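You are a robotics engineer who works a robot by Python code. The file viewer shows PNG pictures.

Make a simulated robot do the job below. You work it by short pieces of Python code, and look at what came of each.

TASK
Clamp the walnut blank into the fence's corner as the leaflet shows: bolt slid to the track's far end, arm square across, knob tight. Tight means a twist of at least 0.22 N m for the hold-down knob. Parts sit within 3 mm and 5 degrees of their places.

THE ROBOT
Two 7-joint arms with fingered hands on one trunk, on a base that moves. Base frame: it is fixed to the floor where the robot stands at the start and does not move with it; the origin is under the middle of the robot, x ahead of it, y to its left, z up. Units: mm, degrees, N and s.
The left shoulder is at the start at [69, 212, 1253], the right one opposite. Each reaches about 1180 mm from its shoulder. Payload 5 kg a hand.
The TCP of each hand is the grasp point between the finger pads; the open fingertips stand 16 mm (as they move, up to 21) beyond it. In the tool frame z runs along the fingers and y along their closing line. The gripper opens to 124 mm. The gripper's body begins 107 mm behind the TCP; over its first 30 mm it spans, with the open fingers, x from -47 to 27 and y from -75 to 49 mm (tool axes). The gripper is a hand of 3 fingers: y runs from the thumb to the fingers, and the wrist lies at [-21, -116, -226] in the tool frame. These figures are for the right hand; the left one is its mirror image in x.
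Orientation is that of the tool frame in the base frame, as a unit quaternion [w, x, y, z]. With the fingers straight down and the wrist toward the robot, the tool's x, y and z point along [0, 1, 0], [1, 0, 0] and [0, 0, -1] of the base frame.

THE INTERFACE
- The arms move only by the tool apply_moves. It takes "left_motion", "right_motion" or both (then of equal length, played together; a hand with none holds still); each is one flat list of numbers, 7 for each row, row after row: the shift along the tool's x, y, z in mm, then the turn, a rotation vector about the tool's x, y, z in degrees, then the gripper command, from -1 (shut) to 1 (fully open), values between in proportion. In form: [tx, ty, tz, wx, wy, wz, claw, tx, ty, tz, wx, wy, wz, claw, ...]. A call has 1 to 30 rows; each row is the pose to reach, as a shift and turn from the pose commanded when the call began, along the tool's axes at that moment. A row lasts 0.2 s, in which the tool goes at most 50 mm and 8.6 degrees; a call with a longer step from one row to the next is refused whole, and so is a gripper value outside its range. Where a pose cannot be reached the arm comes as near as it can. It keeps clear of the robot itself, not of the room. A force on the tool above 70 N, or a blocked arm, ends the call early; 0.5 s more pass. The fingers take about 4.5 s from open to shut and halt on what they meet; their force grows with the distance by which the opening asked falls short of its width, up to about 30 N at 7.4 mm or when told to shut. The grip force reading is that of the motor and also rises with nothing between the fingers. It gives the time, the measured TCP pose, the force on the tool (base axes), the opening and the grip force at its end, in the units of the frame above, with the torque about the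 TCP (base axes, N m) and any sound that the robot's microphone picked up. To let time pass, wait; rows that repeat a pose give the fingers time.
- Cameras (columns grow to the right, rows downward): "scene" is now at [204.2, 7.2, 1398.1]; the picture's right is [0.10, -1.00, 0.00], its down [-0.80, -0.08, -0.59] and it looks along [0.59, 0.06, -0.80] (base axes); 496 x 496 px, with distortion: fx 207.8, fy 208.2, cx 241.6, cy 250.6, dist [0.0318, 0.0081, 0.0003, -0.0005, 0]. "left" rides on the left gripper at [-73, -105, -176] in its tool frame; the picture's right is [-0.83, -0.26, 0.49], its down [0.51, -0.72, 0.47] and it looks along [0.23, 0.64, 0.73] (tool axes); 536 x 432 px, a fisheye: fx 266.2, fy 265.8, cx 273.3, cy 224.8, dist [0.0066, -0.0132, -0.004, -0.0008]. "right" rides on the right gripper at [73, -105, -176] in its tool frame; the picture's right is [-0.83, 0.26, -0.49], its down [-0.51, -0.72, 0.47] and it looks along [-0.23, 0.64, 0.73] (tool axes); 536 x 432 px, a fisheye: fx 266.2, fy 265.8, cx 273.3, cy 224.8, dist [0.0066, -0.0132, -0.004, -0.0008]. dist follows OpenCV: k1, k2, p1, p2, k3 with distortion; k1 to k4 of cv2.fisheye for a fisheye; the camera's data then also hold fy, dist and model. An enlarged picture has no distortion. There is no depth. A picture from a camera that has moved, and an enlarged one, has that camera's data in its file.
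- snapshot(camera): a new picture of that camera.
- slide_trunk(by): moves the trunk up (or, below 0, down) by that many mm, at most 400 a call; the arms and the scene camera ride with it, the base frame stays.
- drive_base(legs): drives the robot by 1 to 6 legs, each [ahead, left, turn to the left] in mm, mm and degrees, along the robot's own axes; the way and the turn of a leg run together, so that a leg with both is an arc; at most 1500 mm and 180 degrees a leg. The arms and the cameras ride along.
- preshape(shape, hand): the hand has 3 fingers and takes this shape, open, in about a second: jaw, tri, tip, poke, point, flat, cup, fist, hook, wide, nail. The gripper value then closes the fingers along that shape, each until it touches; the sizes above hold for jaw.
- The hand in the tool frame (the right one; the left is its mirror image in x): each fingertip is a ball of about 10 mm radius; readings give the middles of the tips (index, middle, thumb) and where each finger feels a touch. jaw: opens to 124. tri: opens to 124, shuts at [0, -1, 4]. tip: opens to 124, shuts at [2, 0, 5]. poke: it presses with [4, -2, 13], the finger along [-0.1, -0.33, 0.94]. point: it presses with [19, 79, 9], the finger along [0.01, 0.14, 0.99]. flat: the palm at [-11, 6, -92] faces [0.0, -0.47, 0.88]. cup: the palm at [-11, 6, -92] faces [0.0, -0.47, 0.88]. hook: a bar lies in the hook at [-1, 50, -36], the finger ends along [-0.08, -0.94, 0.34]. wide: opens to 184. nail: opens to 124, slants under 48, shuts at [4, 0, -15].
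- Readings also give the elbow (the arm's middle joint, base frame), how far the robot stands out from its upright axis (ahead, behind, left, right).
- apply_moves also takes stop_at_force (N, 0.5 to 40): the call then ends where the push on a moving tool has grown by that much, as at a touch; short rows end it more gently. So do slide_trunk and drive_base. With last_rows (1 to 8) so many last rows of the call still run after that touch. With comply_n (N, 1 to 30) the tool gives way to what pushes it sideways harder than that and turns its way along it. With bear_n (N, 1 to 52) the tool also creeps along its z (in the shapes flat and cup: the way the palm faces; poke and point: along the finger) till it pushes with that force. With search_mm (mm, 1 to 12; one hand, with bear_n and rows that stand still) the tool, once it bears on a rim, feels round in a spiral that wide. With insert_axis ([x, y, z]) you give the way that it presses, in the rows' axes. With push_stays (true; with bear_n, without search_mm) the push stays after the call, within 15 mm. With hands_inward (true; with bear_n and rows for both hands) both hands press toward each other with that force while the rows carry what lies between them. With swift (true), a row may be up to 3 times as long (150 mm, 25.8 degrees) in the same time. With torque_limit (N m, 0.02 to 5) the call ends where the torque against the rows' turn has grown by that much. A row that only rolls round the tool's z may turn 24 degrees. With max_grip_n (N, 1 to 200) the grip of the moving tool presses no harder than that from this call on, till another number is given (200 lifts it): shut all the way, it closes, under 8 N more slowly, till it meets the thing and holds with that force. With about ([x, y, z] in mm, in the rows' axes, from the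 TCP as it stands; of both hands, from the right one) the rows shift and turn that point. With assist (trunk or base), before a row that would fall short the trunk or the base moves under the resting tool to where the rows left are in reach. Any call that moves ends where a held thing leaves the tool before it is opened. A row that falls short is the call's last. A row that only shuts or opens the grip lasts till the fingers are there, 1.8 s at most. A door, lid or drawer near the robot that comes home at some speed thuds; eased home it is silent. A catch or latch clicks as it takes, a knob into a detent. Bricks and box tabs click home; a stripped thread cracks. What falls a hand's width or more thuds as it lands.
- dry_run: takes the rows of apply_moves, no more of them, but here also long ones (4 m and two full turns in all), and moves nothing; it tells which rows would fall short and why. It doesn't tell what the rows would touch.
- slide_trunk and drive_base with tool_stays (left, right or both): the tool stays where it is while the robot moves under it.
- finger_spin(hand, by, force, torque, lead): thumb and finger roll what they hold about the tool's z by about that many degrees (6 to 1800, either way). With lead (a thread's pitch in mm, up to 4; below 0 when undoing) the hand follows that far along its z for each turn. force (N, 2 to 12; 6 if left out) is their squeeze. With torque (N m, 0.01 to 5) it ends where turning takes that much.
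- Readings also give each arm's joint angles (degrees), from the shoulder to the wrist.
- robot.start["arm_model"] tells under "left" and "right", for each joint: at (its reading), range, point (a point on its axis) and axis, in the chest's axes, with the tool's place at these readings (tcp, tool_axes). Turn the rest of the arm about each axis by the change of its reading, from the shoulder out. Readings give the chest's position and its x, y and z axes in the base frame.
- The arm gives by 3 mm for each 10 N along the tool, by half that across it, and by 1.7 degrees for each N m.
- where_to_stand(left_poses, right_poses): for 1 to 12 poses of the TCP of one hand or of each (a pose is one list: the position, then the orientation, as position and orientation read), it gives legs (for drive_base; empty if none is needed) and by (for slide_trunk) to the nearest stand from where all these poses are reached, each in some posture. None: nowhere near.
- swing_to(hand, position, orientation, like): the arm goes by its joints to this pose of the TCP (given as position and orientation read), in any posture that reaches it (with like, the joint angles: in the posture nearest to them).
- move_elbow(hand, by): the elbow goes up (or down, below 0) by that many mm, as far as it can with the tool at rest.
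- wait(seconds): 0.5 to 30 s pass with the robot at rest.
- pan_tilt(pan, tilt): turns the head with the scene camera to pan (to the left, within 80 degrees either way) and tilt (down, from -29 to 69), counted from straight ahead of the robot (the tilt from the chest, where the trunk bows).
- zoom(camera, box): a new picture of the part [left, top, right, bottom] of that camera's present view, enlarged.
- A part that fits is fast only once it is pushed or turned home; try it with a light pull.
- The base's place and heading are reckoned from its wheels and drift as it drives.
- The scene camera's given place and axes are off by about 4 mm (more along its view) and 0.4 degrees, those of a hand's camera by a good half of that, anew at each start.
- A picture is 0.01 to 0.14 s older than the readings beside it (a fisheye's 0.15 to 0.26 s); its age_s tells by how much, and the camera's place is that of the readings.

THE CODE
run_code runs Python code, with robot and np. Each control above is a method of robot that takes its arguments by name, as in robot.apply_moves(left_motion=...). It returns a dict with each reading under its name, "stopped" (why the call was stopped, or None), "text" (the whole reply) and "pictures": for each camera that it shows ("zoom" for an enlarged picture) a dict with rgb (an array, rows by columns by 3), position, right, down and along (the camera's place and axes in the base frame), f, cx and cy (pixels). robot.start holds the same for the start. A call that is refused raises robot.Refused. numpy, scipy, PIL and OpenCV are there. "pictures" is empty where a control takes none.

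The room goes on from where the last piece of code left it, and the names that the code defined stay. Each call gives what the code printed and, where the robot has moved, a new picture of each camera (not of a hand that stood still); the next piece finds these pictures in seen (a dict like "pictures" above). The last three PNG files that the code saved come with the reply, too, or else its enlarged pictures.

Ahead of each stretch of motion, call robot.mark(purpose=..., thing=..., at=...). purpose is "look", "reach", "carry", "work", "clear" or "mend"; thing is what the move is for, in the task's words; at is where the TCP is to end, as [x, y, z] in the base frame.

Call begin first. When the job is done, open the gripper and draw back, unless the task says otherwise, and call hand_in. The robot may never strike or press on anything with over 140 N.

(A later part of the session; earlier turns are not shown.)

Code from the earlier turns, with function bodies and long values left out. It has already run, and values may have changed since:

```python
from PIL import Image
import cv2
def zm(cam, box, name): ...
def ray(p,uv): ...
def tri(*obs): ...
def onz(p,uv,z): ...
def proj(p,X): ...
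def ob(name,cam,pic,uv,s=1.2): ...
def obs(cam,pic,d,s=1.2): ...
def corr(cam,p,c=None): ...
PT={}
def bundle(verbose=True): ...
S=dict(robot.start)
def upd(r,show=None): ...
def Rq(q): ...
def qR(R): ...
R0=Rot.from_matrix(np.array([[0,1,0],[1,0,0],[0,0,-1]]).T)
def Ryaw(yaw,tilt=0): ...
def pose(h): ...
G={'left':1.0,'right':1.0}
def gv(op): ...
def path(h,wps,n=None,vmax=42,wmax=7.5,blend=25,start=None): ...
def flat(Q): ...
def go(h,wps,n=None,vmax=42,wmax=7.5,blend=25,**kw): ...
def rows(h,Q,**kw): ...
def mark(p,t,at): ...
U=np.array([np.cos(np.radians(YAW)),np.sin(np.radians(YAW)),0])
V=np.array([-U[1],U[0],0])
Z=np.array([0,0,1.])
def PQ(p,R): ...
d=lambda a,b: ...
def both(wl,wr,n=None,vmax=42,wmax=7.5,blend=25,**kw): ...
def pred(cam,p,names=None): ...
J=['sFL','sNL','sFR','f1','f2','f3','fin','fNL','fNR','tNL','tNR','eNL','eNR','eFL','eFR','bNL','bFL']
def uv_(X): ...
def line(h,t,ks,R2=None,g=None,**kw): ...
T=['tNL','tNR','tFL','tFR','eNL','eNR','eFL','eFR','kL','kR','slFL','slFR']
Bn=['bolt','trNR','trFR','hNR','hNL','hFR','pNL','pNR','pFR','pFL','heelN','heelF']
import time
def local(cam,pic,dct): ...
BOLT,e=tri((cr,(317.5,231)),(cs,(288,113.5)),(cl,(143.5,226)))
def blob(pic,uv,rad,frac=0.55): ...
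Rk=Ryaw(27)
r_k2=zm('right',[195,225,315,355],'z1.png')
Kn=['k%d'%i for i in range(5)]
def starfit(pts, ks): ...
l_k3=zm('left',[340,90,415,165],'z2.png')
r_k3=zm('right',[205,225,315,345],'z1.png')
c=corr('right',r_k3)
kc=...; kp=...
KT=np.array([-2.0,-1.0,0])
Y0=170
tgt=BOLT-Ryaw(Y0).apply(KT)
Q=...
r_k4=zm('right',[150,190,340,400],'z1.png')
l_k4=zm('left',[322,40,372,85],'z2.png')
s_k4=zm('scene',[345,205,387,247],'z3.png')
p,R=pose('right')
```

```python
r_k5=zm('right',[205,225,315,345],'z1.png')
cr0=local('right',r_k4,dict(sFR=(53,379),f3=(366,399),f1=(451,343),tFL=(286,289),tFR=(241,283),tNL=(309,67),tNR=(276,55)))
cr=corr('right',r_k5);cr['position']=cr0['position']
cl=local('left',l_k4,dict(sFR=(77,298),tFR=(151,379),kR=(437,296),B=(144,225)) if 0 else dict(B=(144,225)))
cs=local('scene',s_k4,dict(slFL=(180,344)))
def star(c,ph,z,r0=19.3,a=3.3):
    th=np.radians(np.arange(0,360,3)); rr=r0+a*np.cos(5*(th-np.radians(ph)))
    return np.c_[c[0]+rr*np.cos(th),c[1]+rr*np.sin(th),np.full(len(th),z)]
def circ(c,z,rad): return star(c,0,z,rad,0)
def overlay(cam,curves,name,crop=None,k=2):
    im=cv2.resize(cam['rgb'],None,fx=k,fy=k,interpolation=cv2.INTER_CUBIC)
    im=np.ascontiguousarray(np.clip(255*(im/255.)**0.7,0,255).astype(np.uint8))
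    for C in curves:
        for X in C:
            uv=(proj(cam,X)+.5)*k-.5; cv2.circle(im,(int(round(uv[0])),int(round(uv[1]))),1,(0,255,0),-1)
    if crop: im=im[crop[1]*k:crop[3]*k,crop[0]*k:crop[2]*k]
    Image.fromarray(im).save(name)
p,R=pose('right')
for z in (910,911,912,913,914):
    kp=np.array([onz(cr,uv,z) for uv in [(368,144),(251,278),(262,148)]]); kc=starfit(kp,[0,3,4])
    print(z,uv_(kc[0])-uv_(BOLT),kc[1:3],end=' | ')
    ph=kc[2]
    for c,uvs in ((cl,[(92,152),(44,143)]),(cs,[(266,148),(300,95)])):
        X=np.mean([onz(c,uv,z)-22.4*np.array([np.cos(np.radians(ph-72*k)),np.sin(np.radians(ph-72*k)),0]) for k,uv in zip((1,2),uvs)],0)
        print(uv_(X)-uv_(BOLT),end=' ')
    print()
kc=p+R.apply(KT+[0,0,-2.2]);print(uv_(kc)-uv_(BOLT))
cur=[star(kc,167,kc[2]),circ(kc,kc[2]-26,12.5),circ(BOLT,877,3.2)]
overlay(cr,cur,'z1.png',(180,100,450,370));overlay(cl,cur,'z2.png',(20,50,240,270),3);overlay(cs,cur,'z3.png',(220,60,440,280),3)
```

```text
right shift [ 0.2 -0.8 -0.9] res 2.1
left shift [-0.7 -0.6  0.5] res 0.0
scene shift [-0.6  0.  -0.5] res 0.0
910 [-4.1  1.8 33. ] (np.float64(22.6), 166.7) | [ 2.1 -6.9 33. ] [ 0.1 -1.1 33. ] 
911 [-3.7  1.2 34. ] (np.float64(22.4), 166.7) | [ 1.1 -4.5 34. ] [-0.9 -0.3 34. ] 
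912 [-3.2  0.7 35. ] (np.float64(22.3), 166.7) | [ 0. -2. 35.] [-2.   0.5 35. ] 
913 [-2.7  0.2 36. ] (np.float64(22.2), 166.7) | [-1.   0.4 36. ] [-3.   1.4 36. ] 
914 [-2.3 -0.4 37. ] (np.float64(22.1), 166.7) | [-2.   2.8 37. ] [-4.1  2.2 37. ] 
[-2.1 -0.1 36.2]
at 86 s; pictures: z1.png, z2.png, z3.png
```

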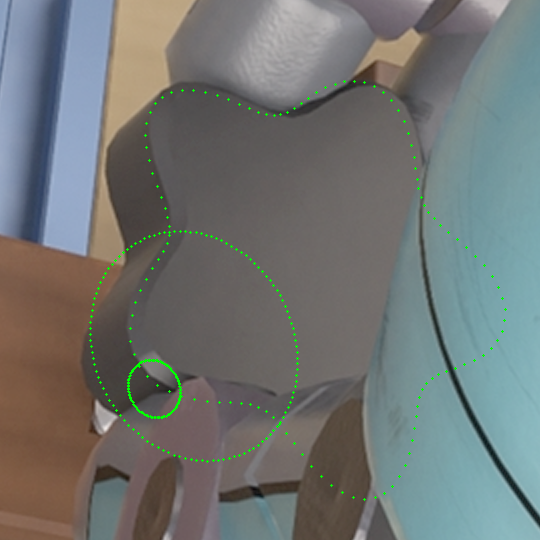

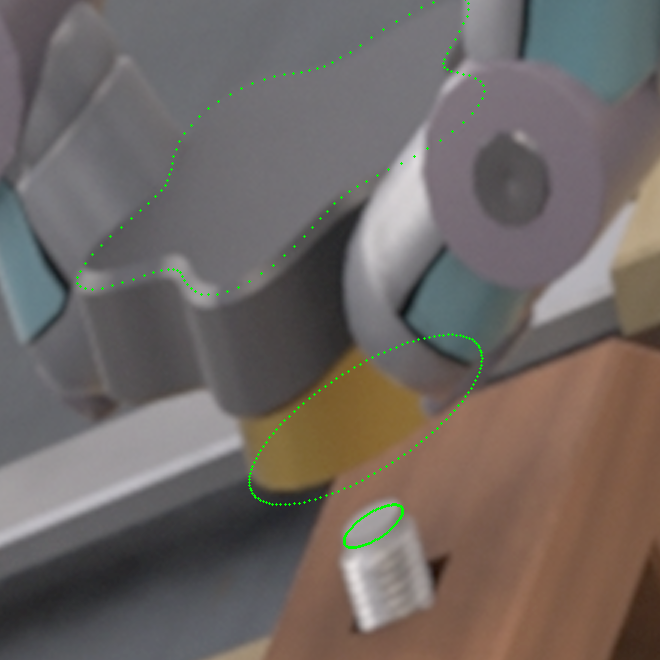

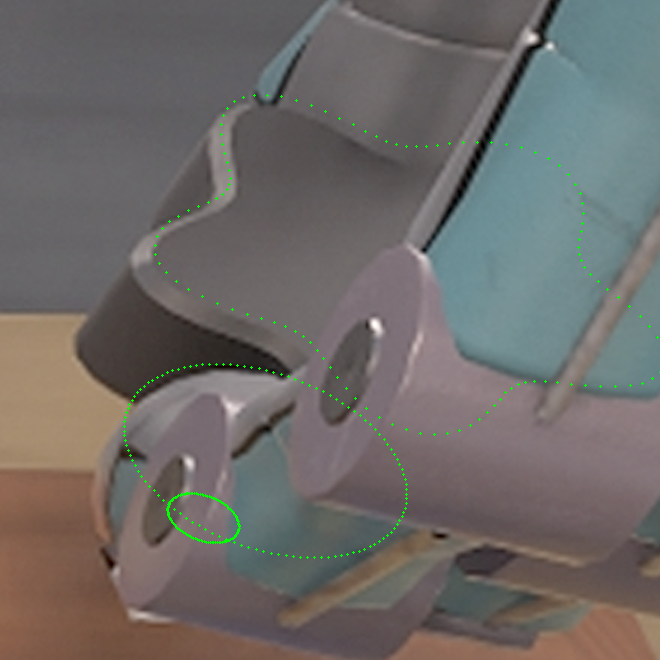

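```python
p,R=pose('right')
Rc=Ryaw(Y0)
dd=Rc.inv().apply(2.3*U-0.5*V-9*Z)
w=np.degrees((R.inv()*Ryaw(162)).as_rotvec()); print(w)
r=rows('right',[np.r_[dd*k,w*k,G['right']] for k in (.2,.5,.8,1,1)],about=[-2,-1,23])
time.sleep(0.6)
r_k4=zm('right',[150,190,340,400],'z1.png');r_k5=zm('right',[205,225,315,345],'z1.png')
l_k4=zm('left',[322,40,372,85],'z2.png')
s_k4=zm('scene',[345,205,387,247],'z3.png')
def screws(cam,pic,names,rad=22):
    c=corr(cam,pic);out={};im=pic['rgb'].astype(float);H,W=im.shape[:2]
    m=((im[:,:,2]/(im[:,:,0]+1)>0.78)).astype(np.uint8)
    m=cv2.morphologyEx(m,cv2.MORPH_CLOSE,np.ones((5,5),np.uint8))
    n,lab,st,cen=cv2.connectedComponentsWithStats(m)
    for nm in names:
        uv=proj(c,PT[nm])
        if not(0<uv[0]<W and 0<uv[1]<H): continue
        ok=[i for i in range(1,n) if 40<st[i,4]<2500 and np.linalg.norm(cen[i]-uv)<rad]
        if len(ok)==1: out[nm]=tuple(cen[ok[0]])
    return out
SC=['sFL','sNL','sFR','sNR','f1','f2','f3']
sd=screws('right',r_k4,SC);print(list(sd))
cr0=local('right',r_k4,sd);cr=corr('right',r_k5);cr['position']=cr0['position']
cl=local('left',l_k4,dict(B=(144,225)));cs=corr('scene',s_k4);cs['position']=cs['position']+[-.5,0,-.4]
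p,R=pose('right')
kc=p+R.apply(KT+[0,0,-2.2]);print(uv_(kc)-uv_(BOLT))
cur=[star(kc,159.3,kc[2]),circ(kc,kc[2]-24.5,12.5),circ(BOLT,877,3.2)]
overlay(cr,cur,'z1.png',(180,100,450,370));overlay(cl,cur,'z2.png',(20,70,240,290),3);overlay(cs,cur,'z3.png',(210,80,430,300),3)
```

```text
[-0.2 -0.5  7.5]
right t 87.7 pos [ 733.7 -377.5  901.2] ypr [162.3   0.1  -0.3] F [-0.8  0.4  0.2] T [0.01, 0.04, -0.01] open 26.8 grip 17.8 tips [[7.8, 21.5, 5.1], [-16.3, 21.7, 3.6], [-0.4, -26.1, 3.0]] stopped None
    right_touch [[4.7, 16.0, 5.5], [-11.0, 16.6, 3.7], [-0.8, -18.2, 2.4]]
    right joints allow a turn about the tool's z of [290.0, -40.0]
['sFL', 'sFR', 'sNR', 'f3']
right shift [ 0.9 -2.3 -0.3] res 1.6
left shift [-0.8 -0.5  0.2] res 0.0
[-1.  -0.6 26.4]
at 88 s; pictures: scene, right, z1.png, z2.png, z3.png
```

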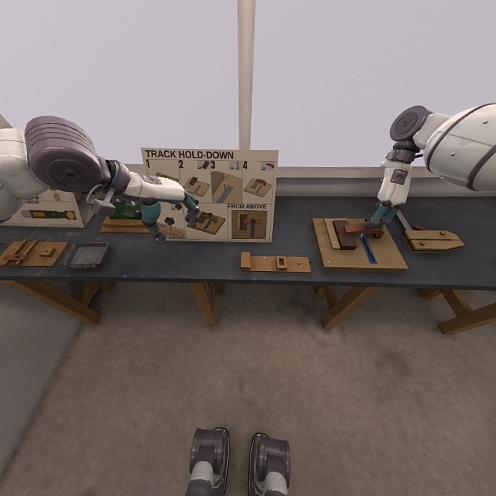

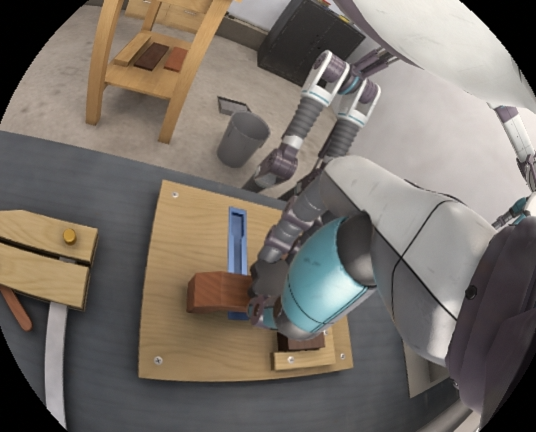

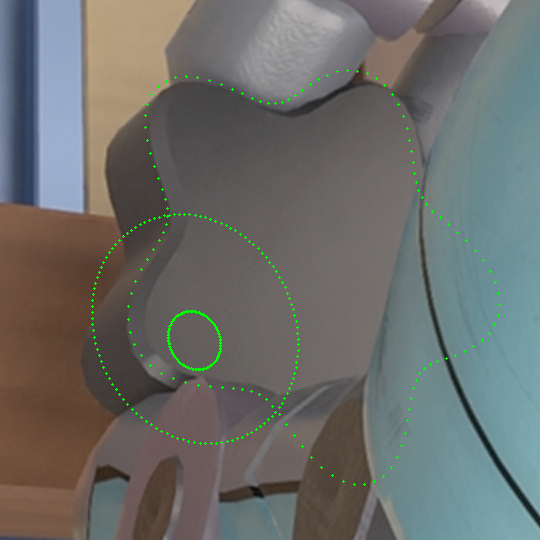

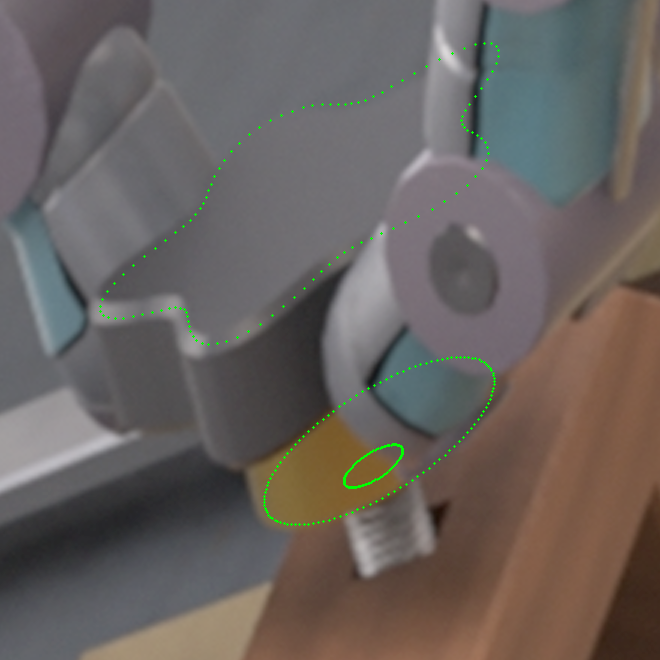

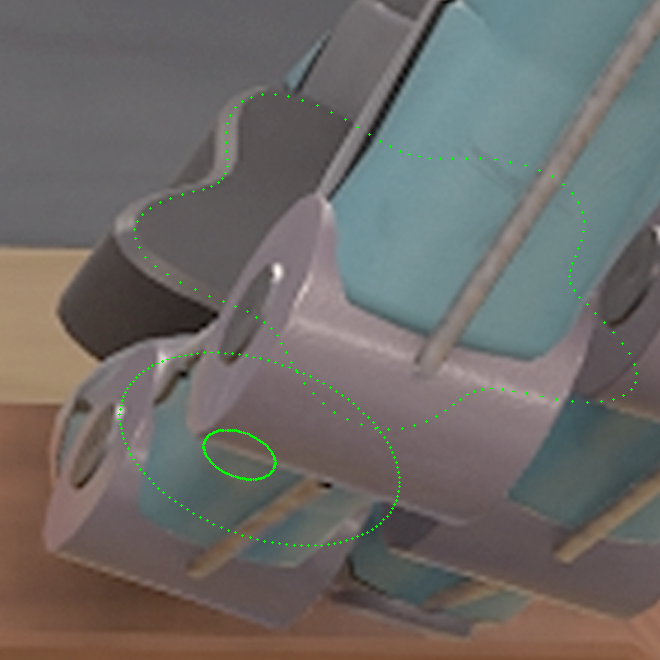

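```python
p,R=pose('right')
r=rows('right',[[0,0,z,0,0,0,G['right']] for z in (1,2,3,4,5,6,7,8)],stop_at_force=2.5)
def look(ph=None,sv=True):
    global cr,cl,cs,r_k4,r_k5,l_k4,s_k4
    time.sleep(0.6)
    r_k4=zm('right',[120,150,380,420],'z1.png');r_k5=zm('right',[205,225,315,345],'z4.png')
    l_k4=zm('left',[322,40,372,85],'z2.png');s_k4=zm('scene',[345,205,387,247],'z3.png')
    sd=screws('right',r_k4,SC,14)
    cr0=local('right',r_k4,sd) if sd else corr('right',r_k4);cr=cr0
    cl=corr('left',l_k4);cl['position']=cl['position']+[-.7,-.7,.4];cs=corr('scene',s_k4);cs['position']=cs['position']+[-.5,0,-.4]
    p,R=pose('right');kc=p+R.apply(KT+[0,0,-2.2]);print('knob top by reading',uv_(kc)-uv_(BOLT))
    yaw=(R*R0.inv()).as_euler('ZYX',degrees=True)[0]
    b=BOLT*[1,1,0]
    def seg(a,c,n=14): return np.linspace(a,c,n)
    armm=[seg(b+70*V-15*U+855*Z,b+70*V+15*U+855*Z),seg(b-55.5*V-15*U+855*Z,b-55.5*V+15*U+855*Z),seg(b-35*V-15*U+869.5*Z,b+30*V-15*U+869.5*Z),seg(b-35*V+15*U+869.5*Z,b+30*V+15*U+869.5*Z)]
    cur=[star(BOLT,yaw-2.9 if ph is None else ph,kc[2]),circ(BOLT,kc[2]-24.5,12.5)[::2]]+armm
    overlay(cr,cur,'z1.png',(100,70,480,450));overlay(cl,cur,'z2.png',(20,100,400,480),2);overlay(cs,cur,'z3.png',(0,110,490,430),2)
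look()
```

```text
right t 89.5 pos [ 735.6 -378.3  897.4] ypr [162.3   0.   -0.3] F [-0.2  0.8 -0.7] T [0.02, 0.05, 0.01] open 26.4 grip 17.7 tips [[7.8, 21.5, 5.1], [-15.7, 23.7, 4.3], [-1.1, -26.0, 2.8]] stopped stopped in row 7 (right hand): the force on the tool changed by as much as was asked; the commanded pose now lies on the row's line, as far along as the tool got
    right_touch [[4.2, 16.5, 4.8], [-9.8, 17.3, 4.9], [-0.4, -18.6, 3.2]]
    right joints allow a turn about the tool's z of [290.0, -40.0]
    stopped in row 7 (right hand) the force on the tool changed by as much as was asked; the commanded pose now lies on the row's line, as far along as the tool got
right shift [ 0.6 -0.6 -0. ] res 1.2
knob top by reading [ 0.9 -1.5 22.6]
at 90 s; pictures: scene, right, z1.png, z2.png, z3.png
```

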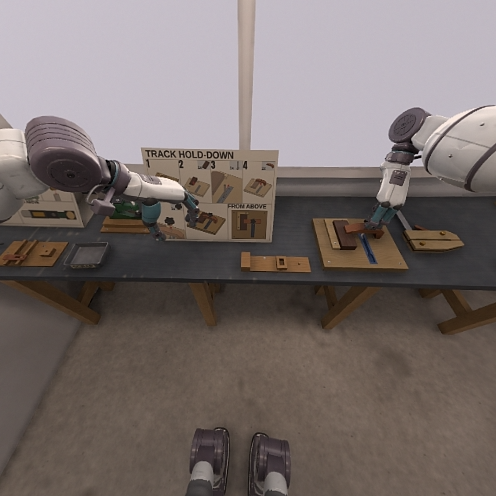

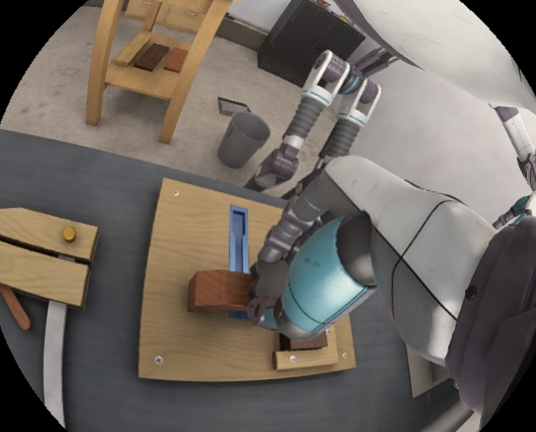

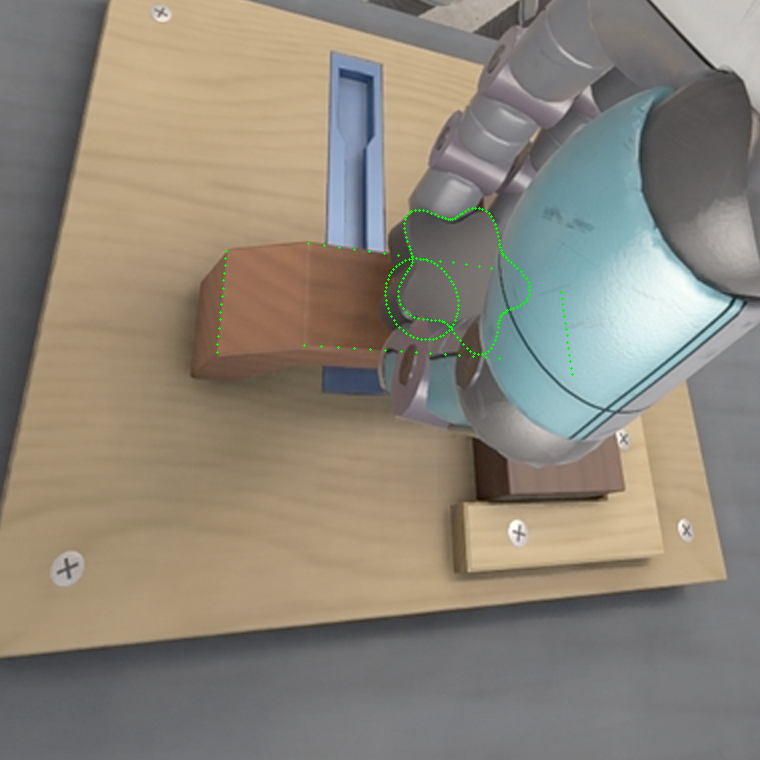

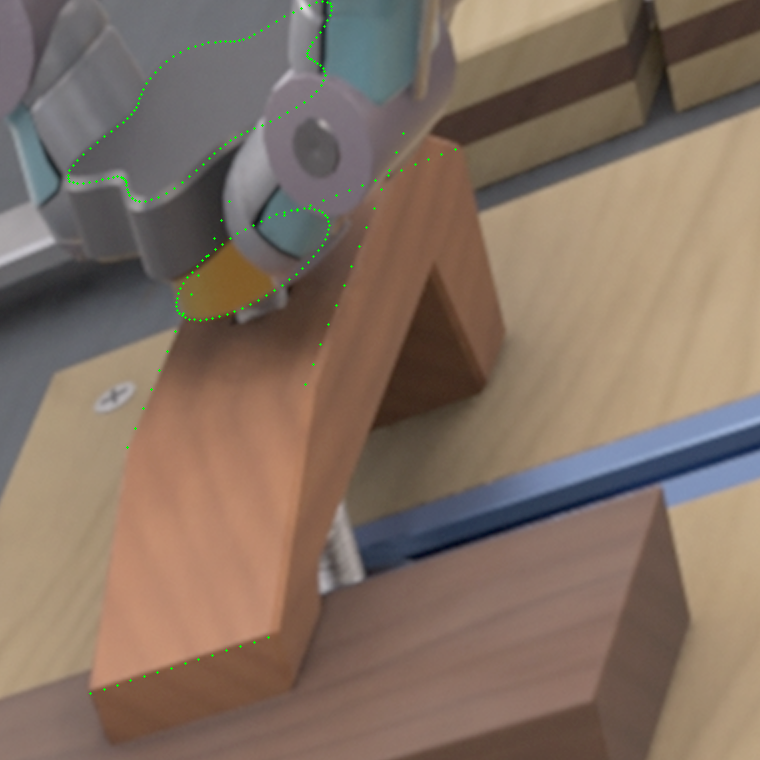

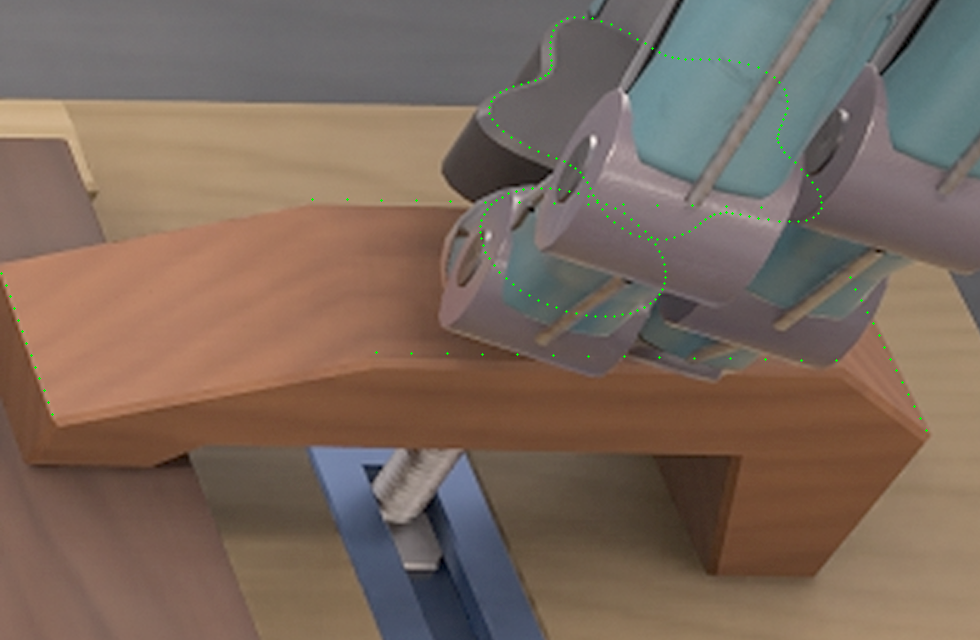

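```python
p,R=pose('right')
mark('work','knob',p-1*Z)
def ramp(total,n,e=3):
    w=np.minimum(1,np.minimum(np.arange(1,n+1),np.arange(n,0,-1))/e); return total*np.cumsum(w)/w.sum()
r=rows('right',[[0,0,0,0,0,a,G['right']] for a in ramp(216,28)],about=[-2,-1,0],bear_n=3,torque_limit=0.18)
print(S['right_joint angles'])
look()
```

```text
right t 95.5 pos [ 738.5 -376.1  896.1] ypr [-53.6  -0.    0.8] F [-1.1  0.1  3.1] T [0.04, 0.0, 0.04] open 26.3 grip 18.3 tips [[7.8, 21.5, 5.1], [-17.3, 21.8, 5.4], [0.4, -26.2, 3.6]] stopped None
    right_touch [[5.0, 15.5, 5.1], [-10.4, 16.9, 4.6], [-0.8, -18.5, 4.5]]
    right joints allow a turn about the tool's z of [80.0, -250.0]
[91.9, 58.3, -75.5, 107.5, 39.9, -94.5, 101.1]
right shift [ 0.1  0.6 -0.2] res 6.0
knob top by reading [ 0.  -1.3 21.3]
at 95 s; pictures: scene, right, z1.png, z2.png, z3.png
```

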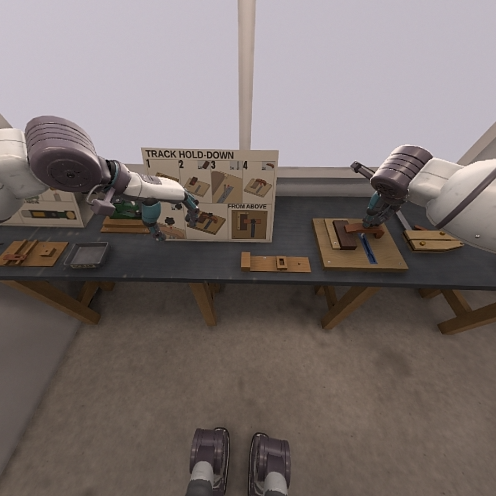

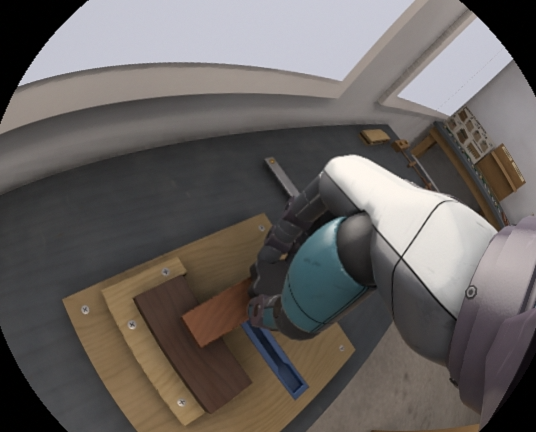

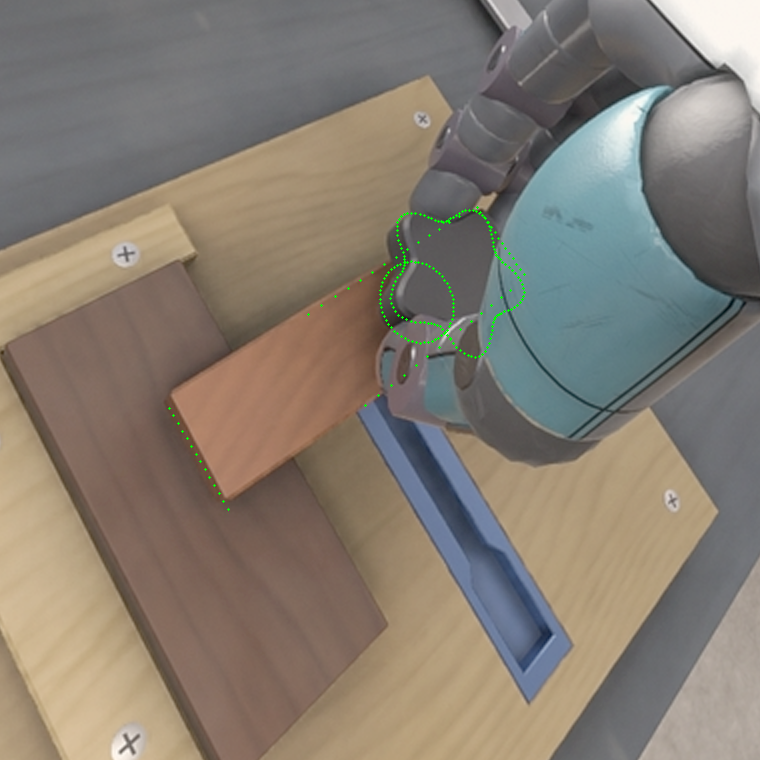

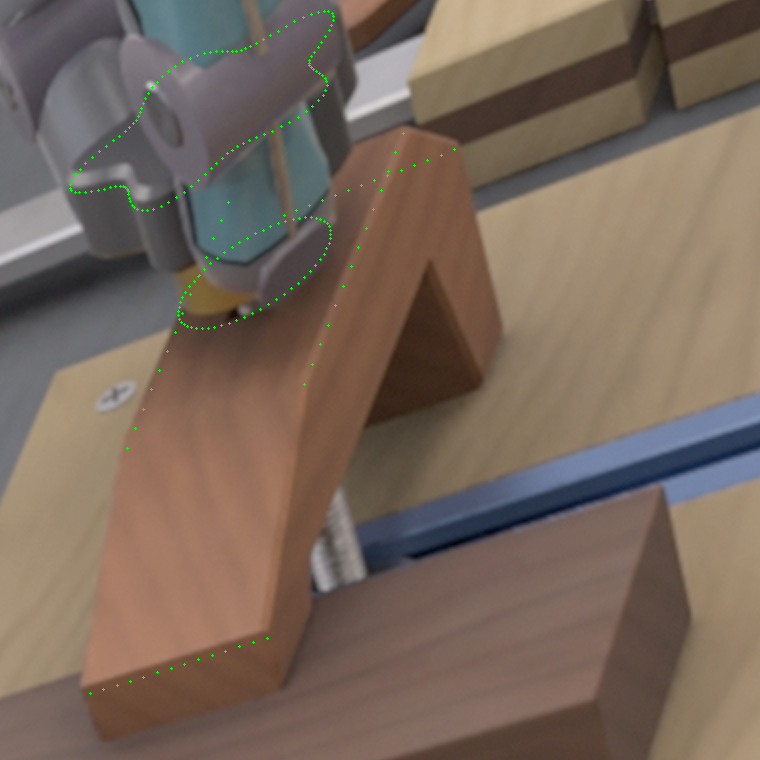

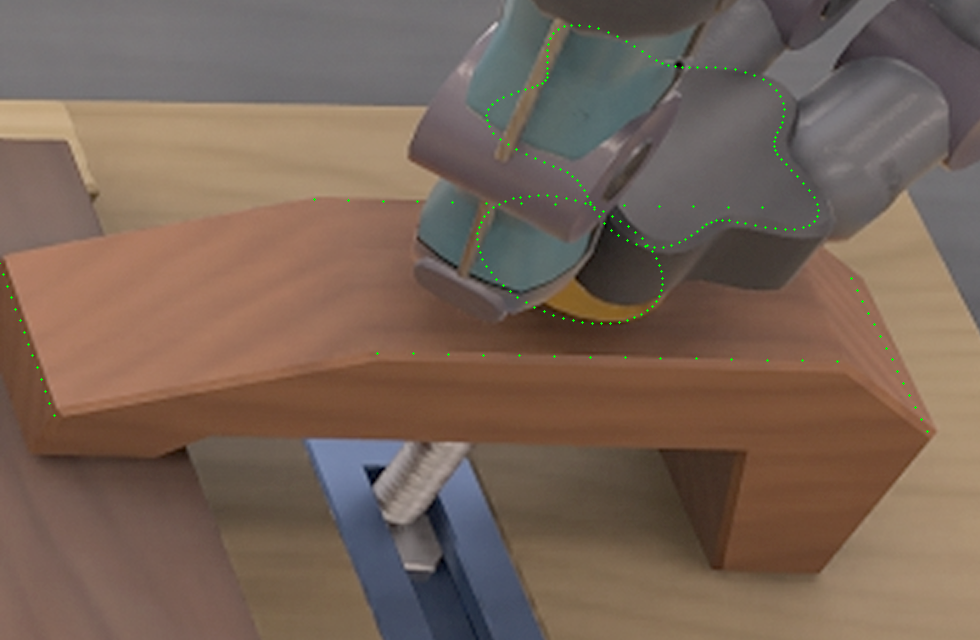

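```python
p,R=pose('right')
mark('work','knob',p+3*Z)
r=rows('right',[[0,-0.6,z,0,0,0,G['right']] for z in (-1,-2,-3,-3,-3,-3)],stop_at_force=9)
look()
```

```text
right t 96.8 pos [ 738.2 -375.9  896.6] ypr [-53.6   0.2   0.4] F [-0.7  0.1 -2.3] T [0.04, 0.04, 0.05] open 26.3 grip 18.1 tips [[7.8, 21.5, 5.1], [-17.3, 21.8, 5.4], [0.4, -26.2, 3.6]] stopped None
    right_mean force [-0.27, 0.62, -1.56]
    right_touch [[4.8, 16.1, 5.2], [-9.9, 17.2, 5.3], [-1.2, -18.2, 4.9]]
    right joints allow a turn about the tool's z of [80.0, -250.0]
right shift [1.7 0.4 0.7] res 1.2
knob top by reading [-0.2 -1.1 21.8]
at 97 s; pictures: scene, z1.png, z2.png, z3.png
```

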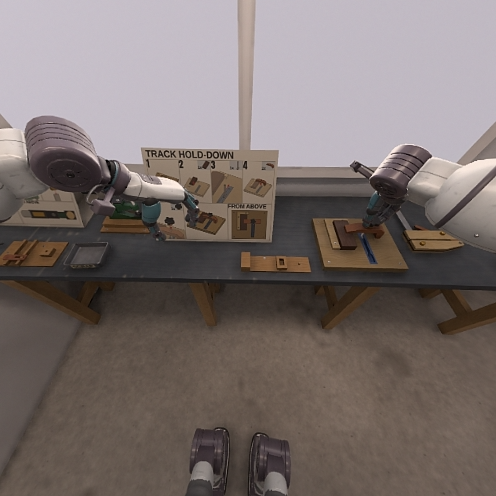

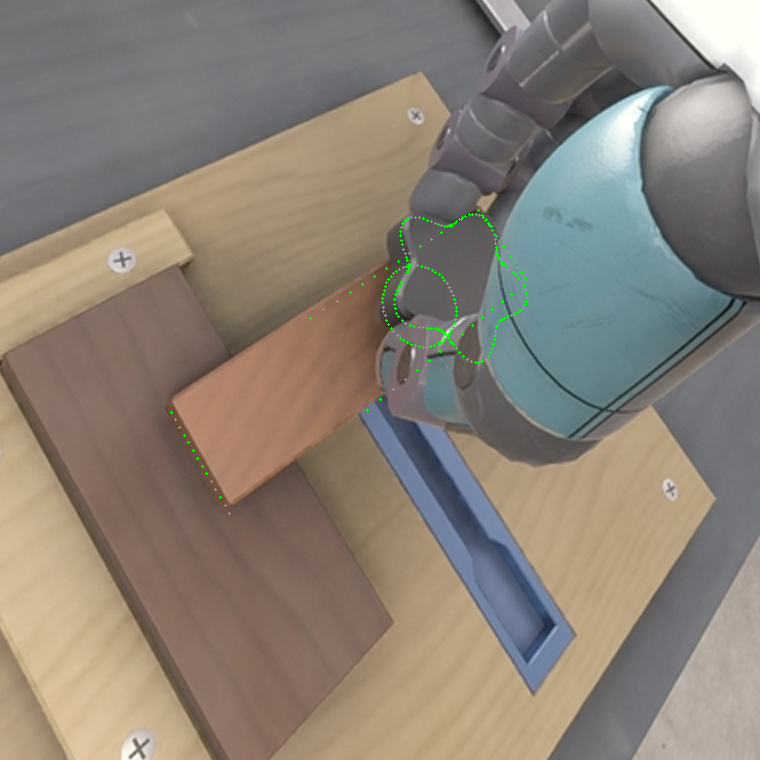

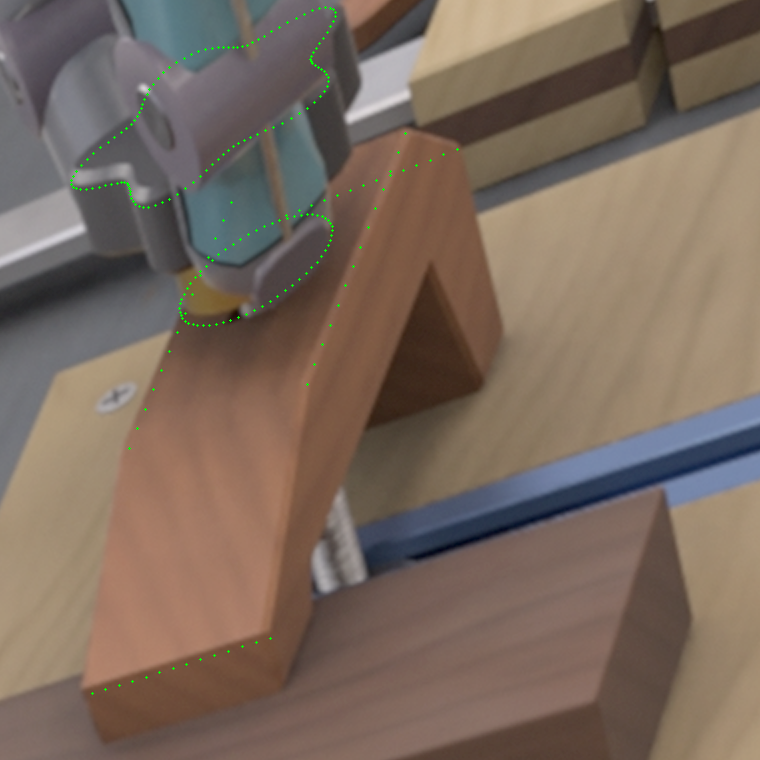

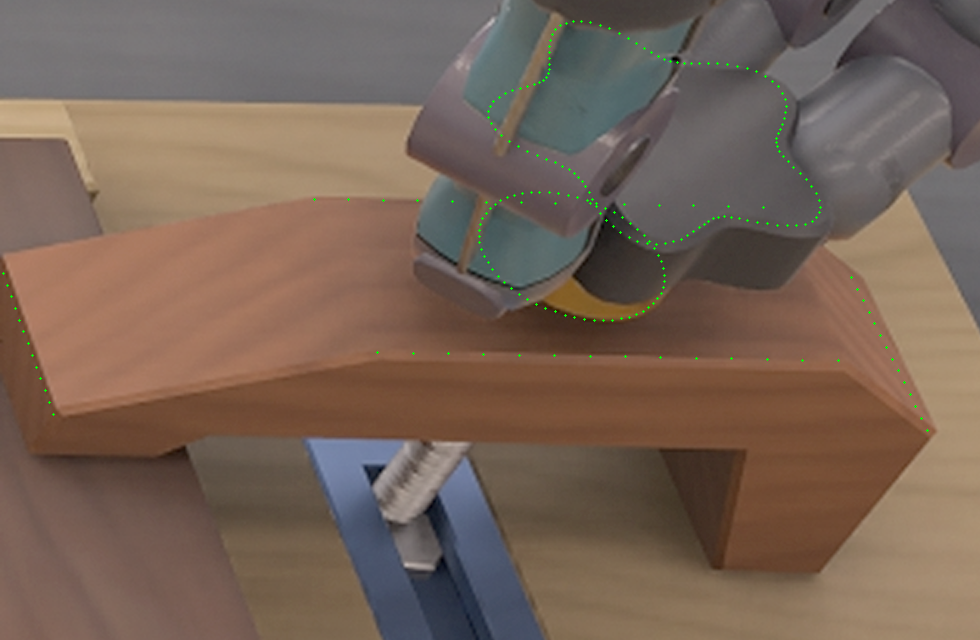

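```python
r=rows('right',[[0,0,z,0,0,0,G['right']] for z in (-1,-2,-2,-2,-2)],stop_at_force=6)
look()
```

```text
right t 98.0 pos [ 738.2 -375.3  897.1] ypr [-53.6   0.3   0.5] F [ 0.3  1.2 -6.7] T [-0.03, 0.04, 0.04] open 26.3 grip 18.6 tips [[7.8, 21.5, 5.1], [-17.3, 21.8, 5.4], [0.4, -26.2, 3.6]] stopped None
    right_mean force [0.67, 0.79, -6.34]
    right_touch [[4.8, 16.2, 4.1], [-9.7, 16.5, 5.6], [-0.9, -17.7, 4.0]]
    right joints allow a turn about the tool's z of [80.0, -250.0]
right shift [ 1.2 -0.7  0.6] res 1.2
knob top by reading [-0.2 -0.5 22.3]
at 98 s; pictures: scene, z1.png, z2.png, z3.png
```

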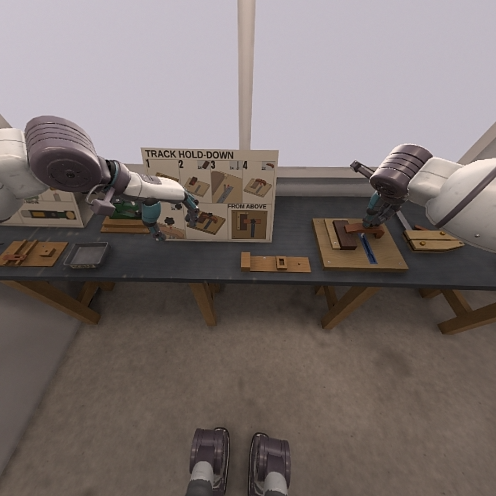

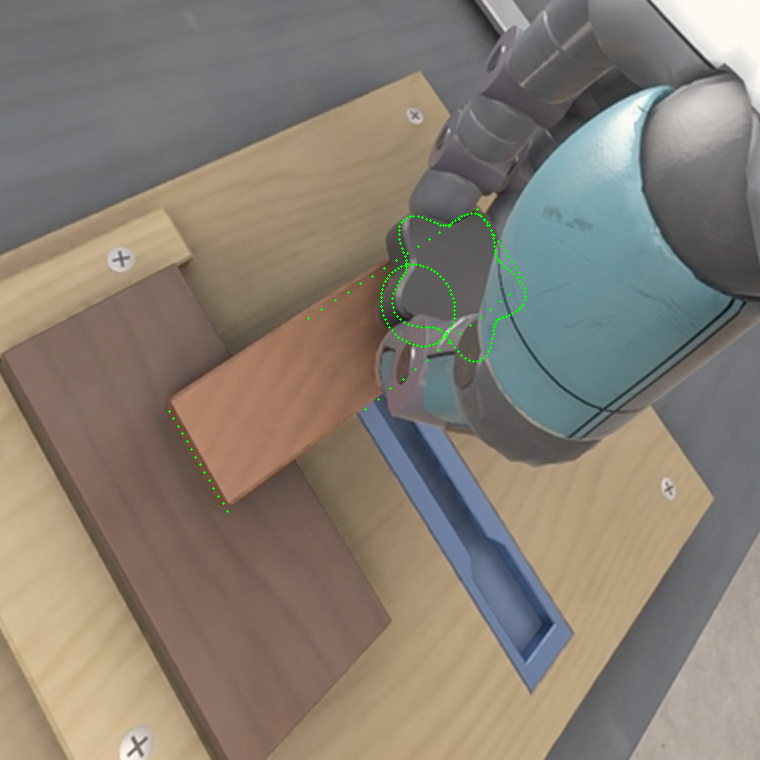

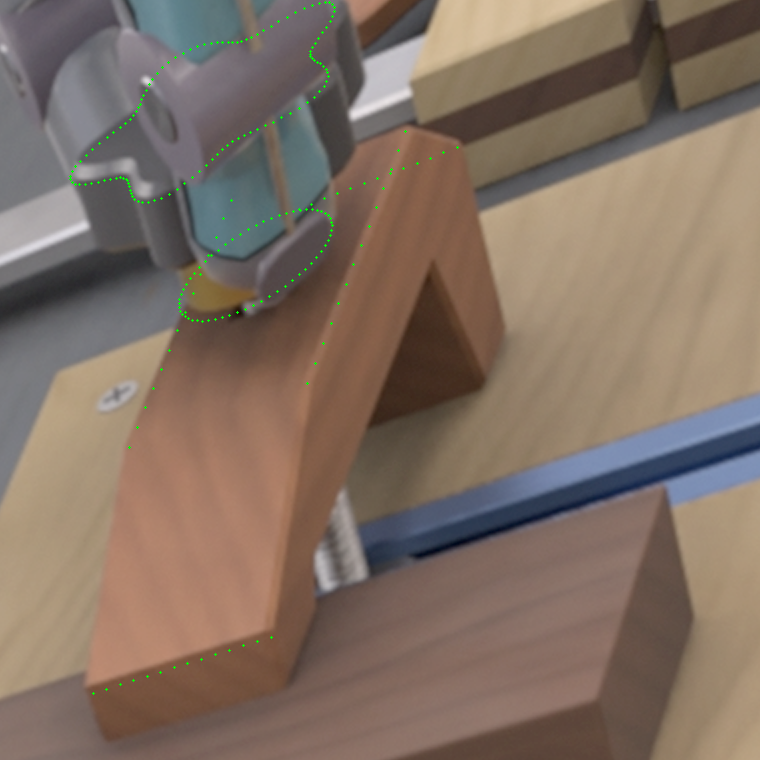

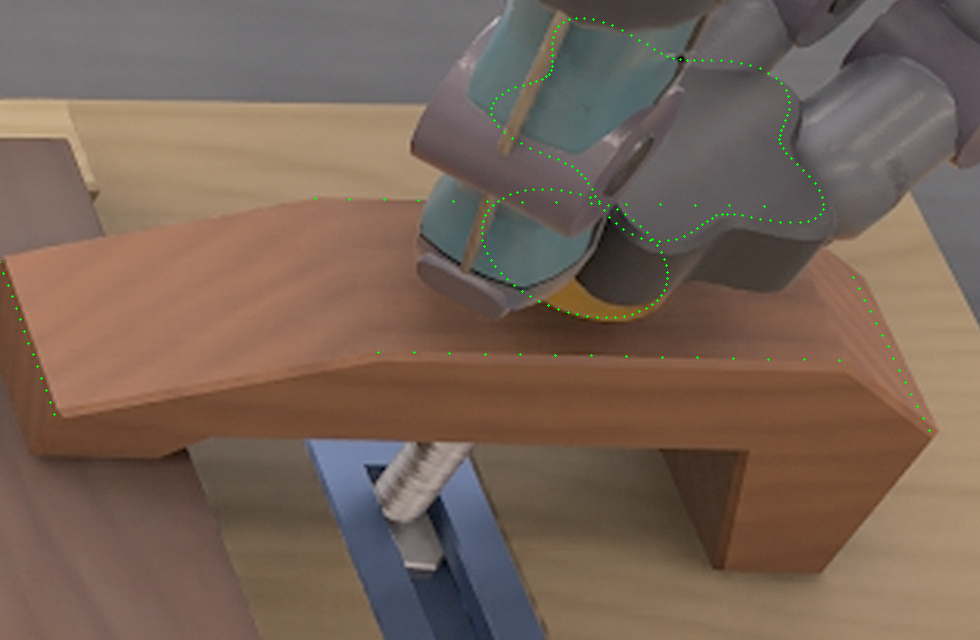

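```python
AB=[-2,-1,0]; GO=gv(55); GC=gv(12)
def windback(dz=0,ang=216,n=13):
    Q=([[0,0,dz,0,0,0,G['right']]] if dz>0 else [])+[[0,0,max(dz,0),0,0,0,GO]]+[[0,0,dz,0,0,-a,GO] for a in ramp(ang,n)]+[[0,0,dz,0,0,-ang,GC]]
    return rows('right',Q,about=AB)
p,R=pose('right')
mark('work','knob',p-2*Z)
try:
    r=windback(2.4)
except robot.Refused as e:
    print('refused',e)
print(S['right_touch'],S['right_joint angles'])
```

```text
right t 104.3 pos [ 735.1 -376.3  896.5] ypr [162.4   0.   -0.3] F [ 0.3  0.8 -0.3] T [0.02, 0.0, -0.01] open 26.4 grip 18.1 tips [[9.5, 21.7, 5.5], [-16.4, 23.3, 5.3], [-0.1, -23.7, 3.8]] stopped None
    right_touch [[5.7, 17.7, 4.9], [-10.2, 17.7, 6.1], [0.6, -16.9, 3.6]]
    right joints allow a turn about the tool's z of [290.0, -40.0]
[[5.7, 17.7, 4.9], [-10.2, 17.7, 6.1], [0.6, -16.9, 3.6]] [106.4, 44.1, -89.6, 65.3, 110.4, -109.8, -138.6]
at 104 s; pictures: scene, right
```

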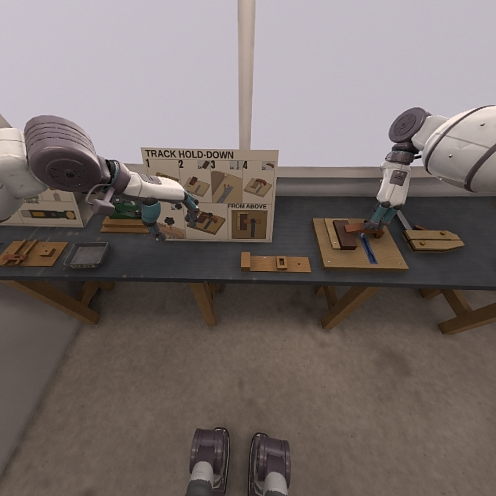

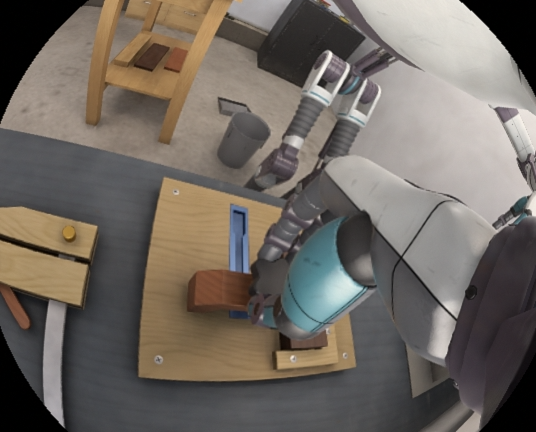

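```python
def drive(ang=216,n=20,tl=0.15,bear=2):
    return rows('right',[[0,0,0,0,0,a,GC] for a in ramp(ang,n)],about=AB,bear_n=bear,torque_limit=tl)
AB=[-1.6,-0.5,0]
r=drive()
look()
```

```text
right t 108.8 pos [ 737.5 -374.4  897. ] ypr [-53.6   0.2   0.5] F [0.1 1.1 1.2] T [0.04, 0.01, 0.01] open 25.9 grip 16.0 tips [[10.0, 22.9, 4.8], [-16.4, 23.3, 5.3], [0.5, -24.0, 3.9]] stopped None
    right_touch [[4.5, 17.0, 4.8], [-9.4, 17.6, 5.0], [-1.0, -16.7, 3.6]]
    right joints allow a turn about the tool's z of [80.0, -250.0]
right shift [ 1.7  0.3 -0.2] res 0.9
knob top by reading [-0.8  0.5 22.2]
at 109 s; pictures: scene, right, z1.png, z2.png, z3.png
```

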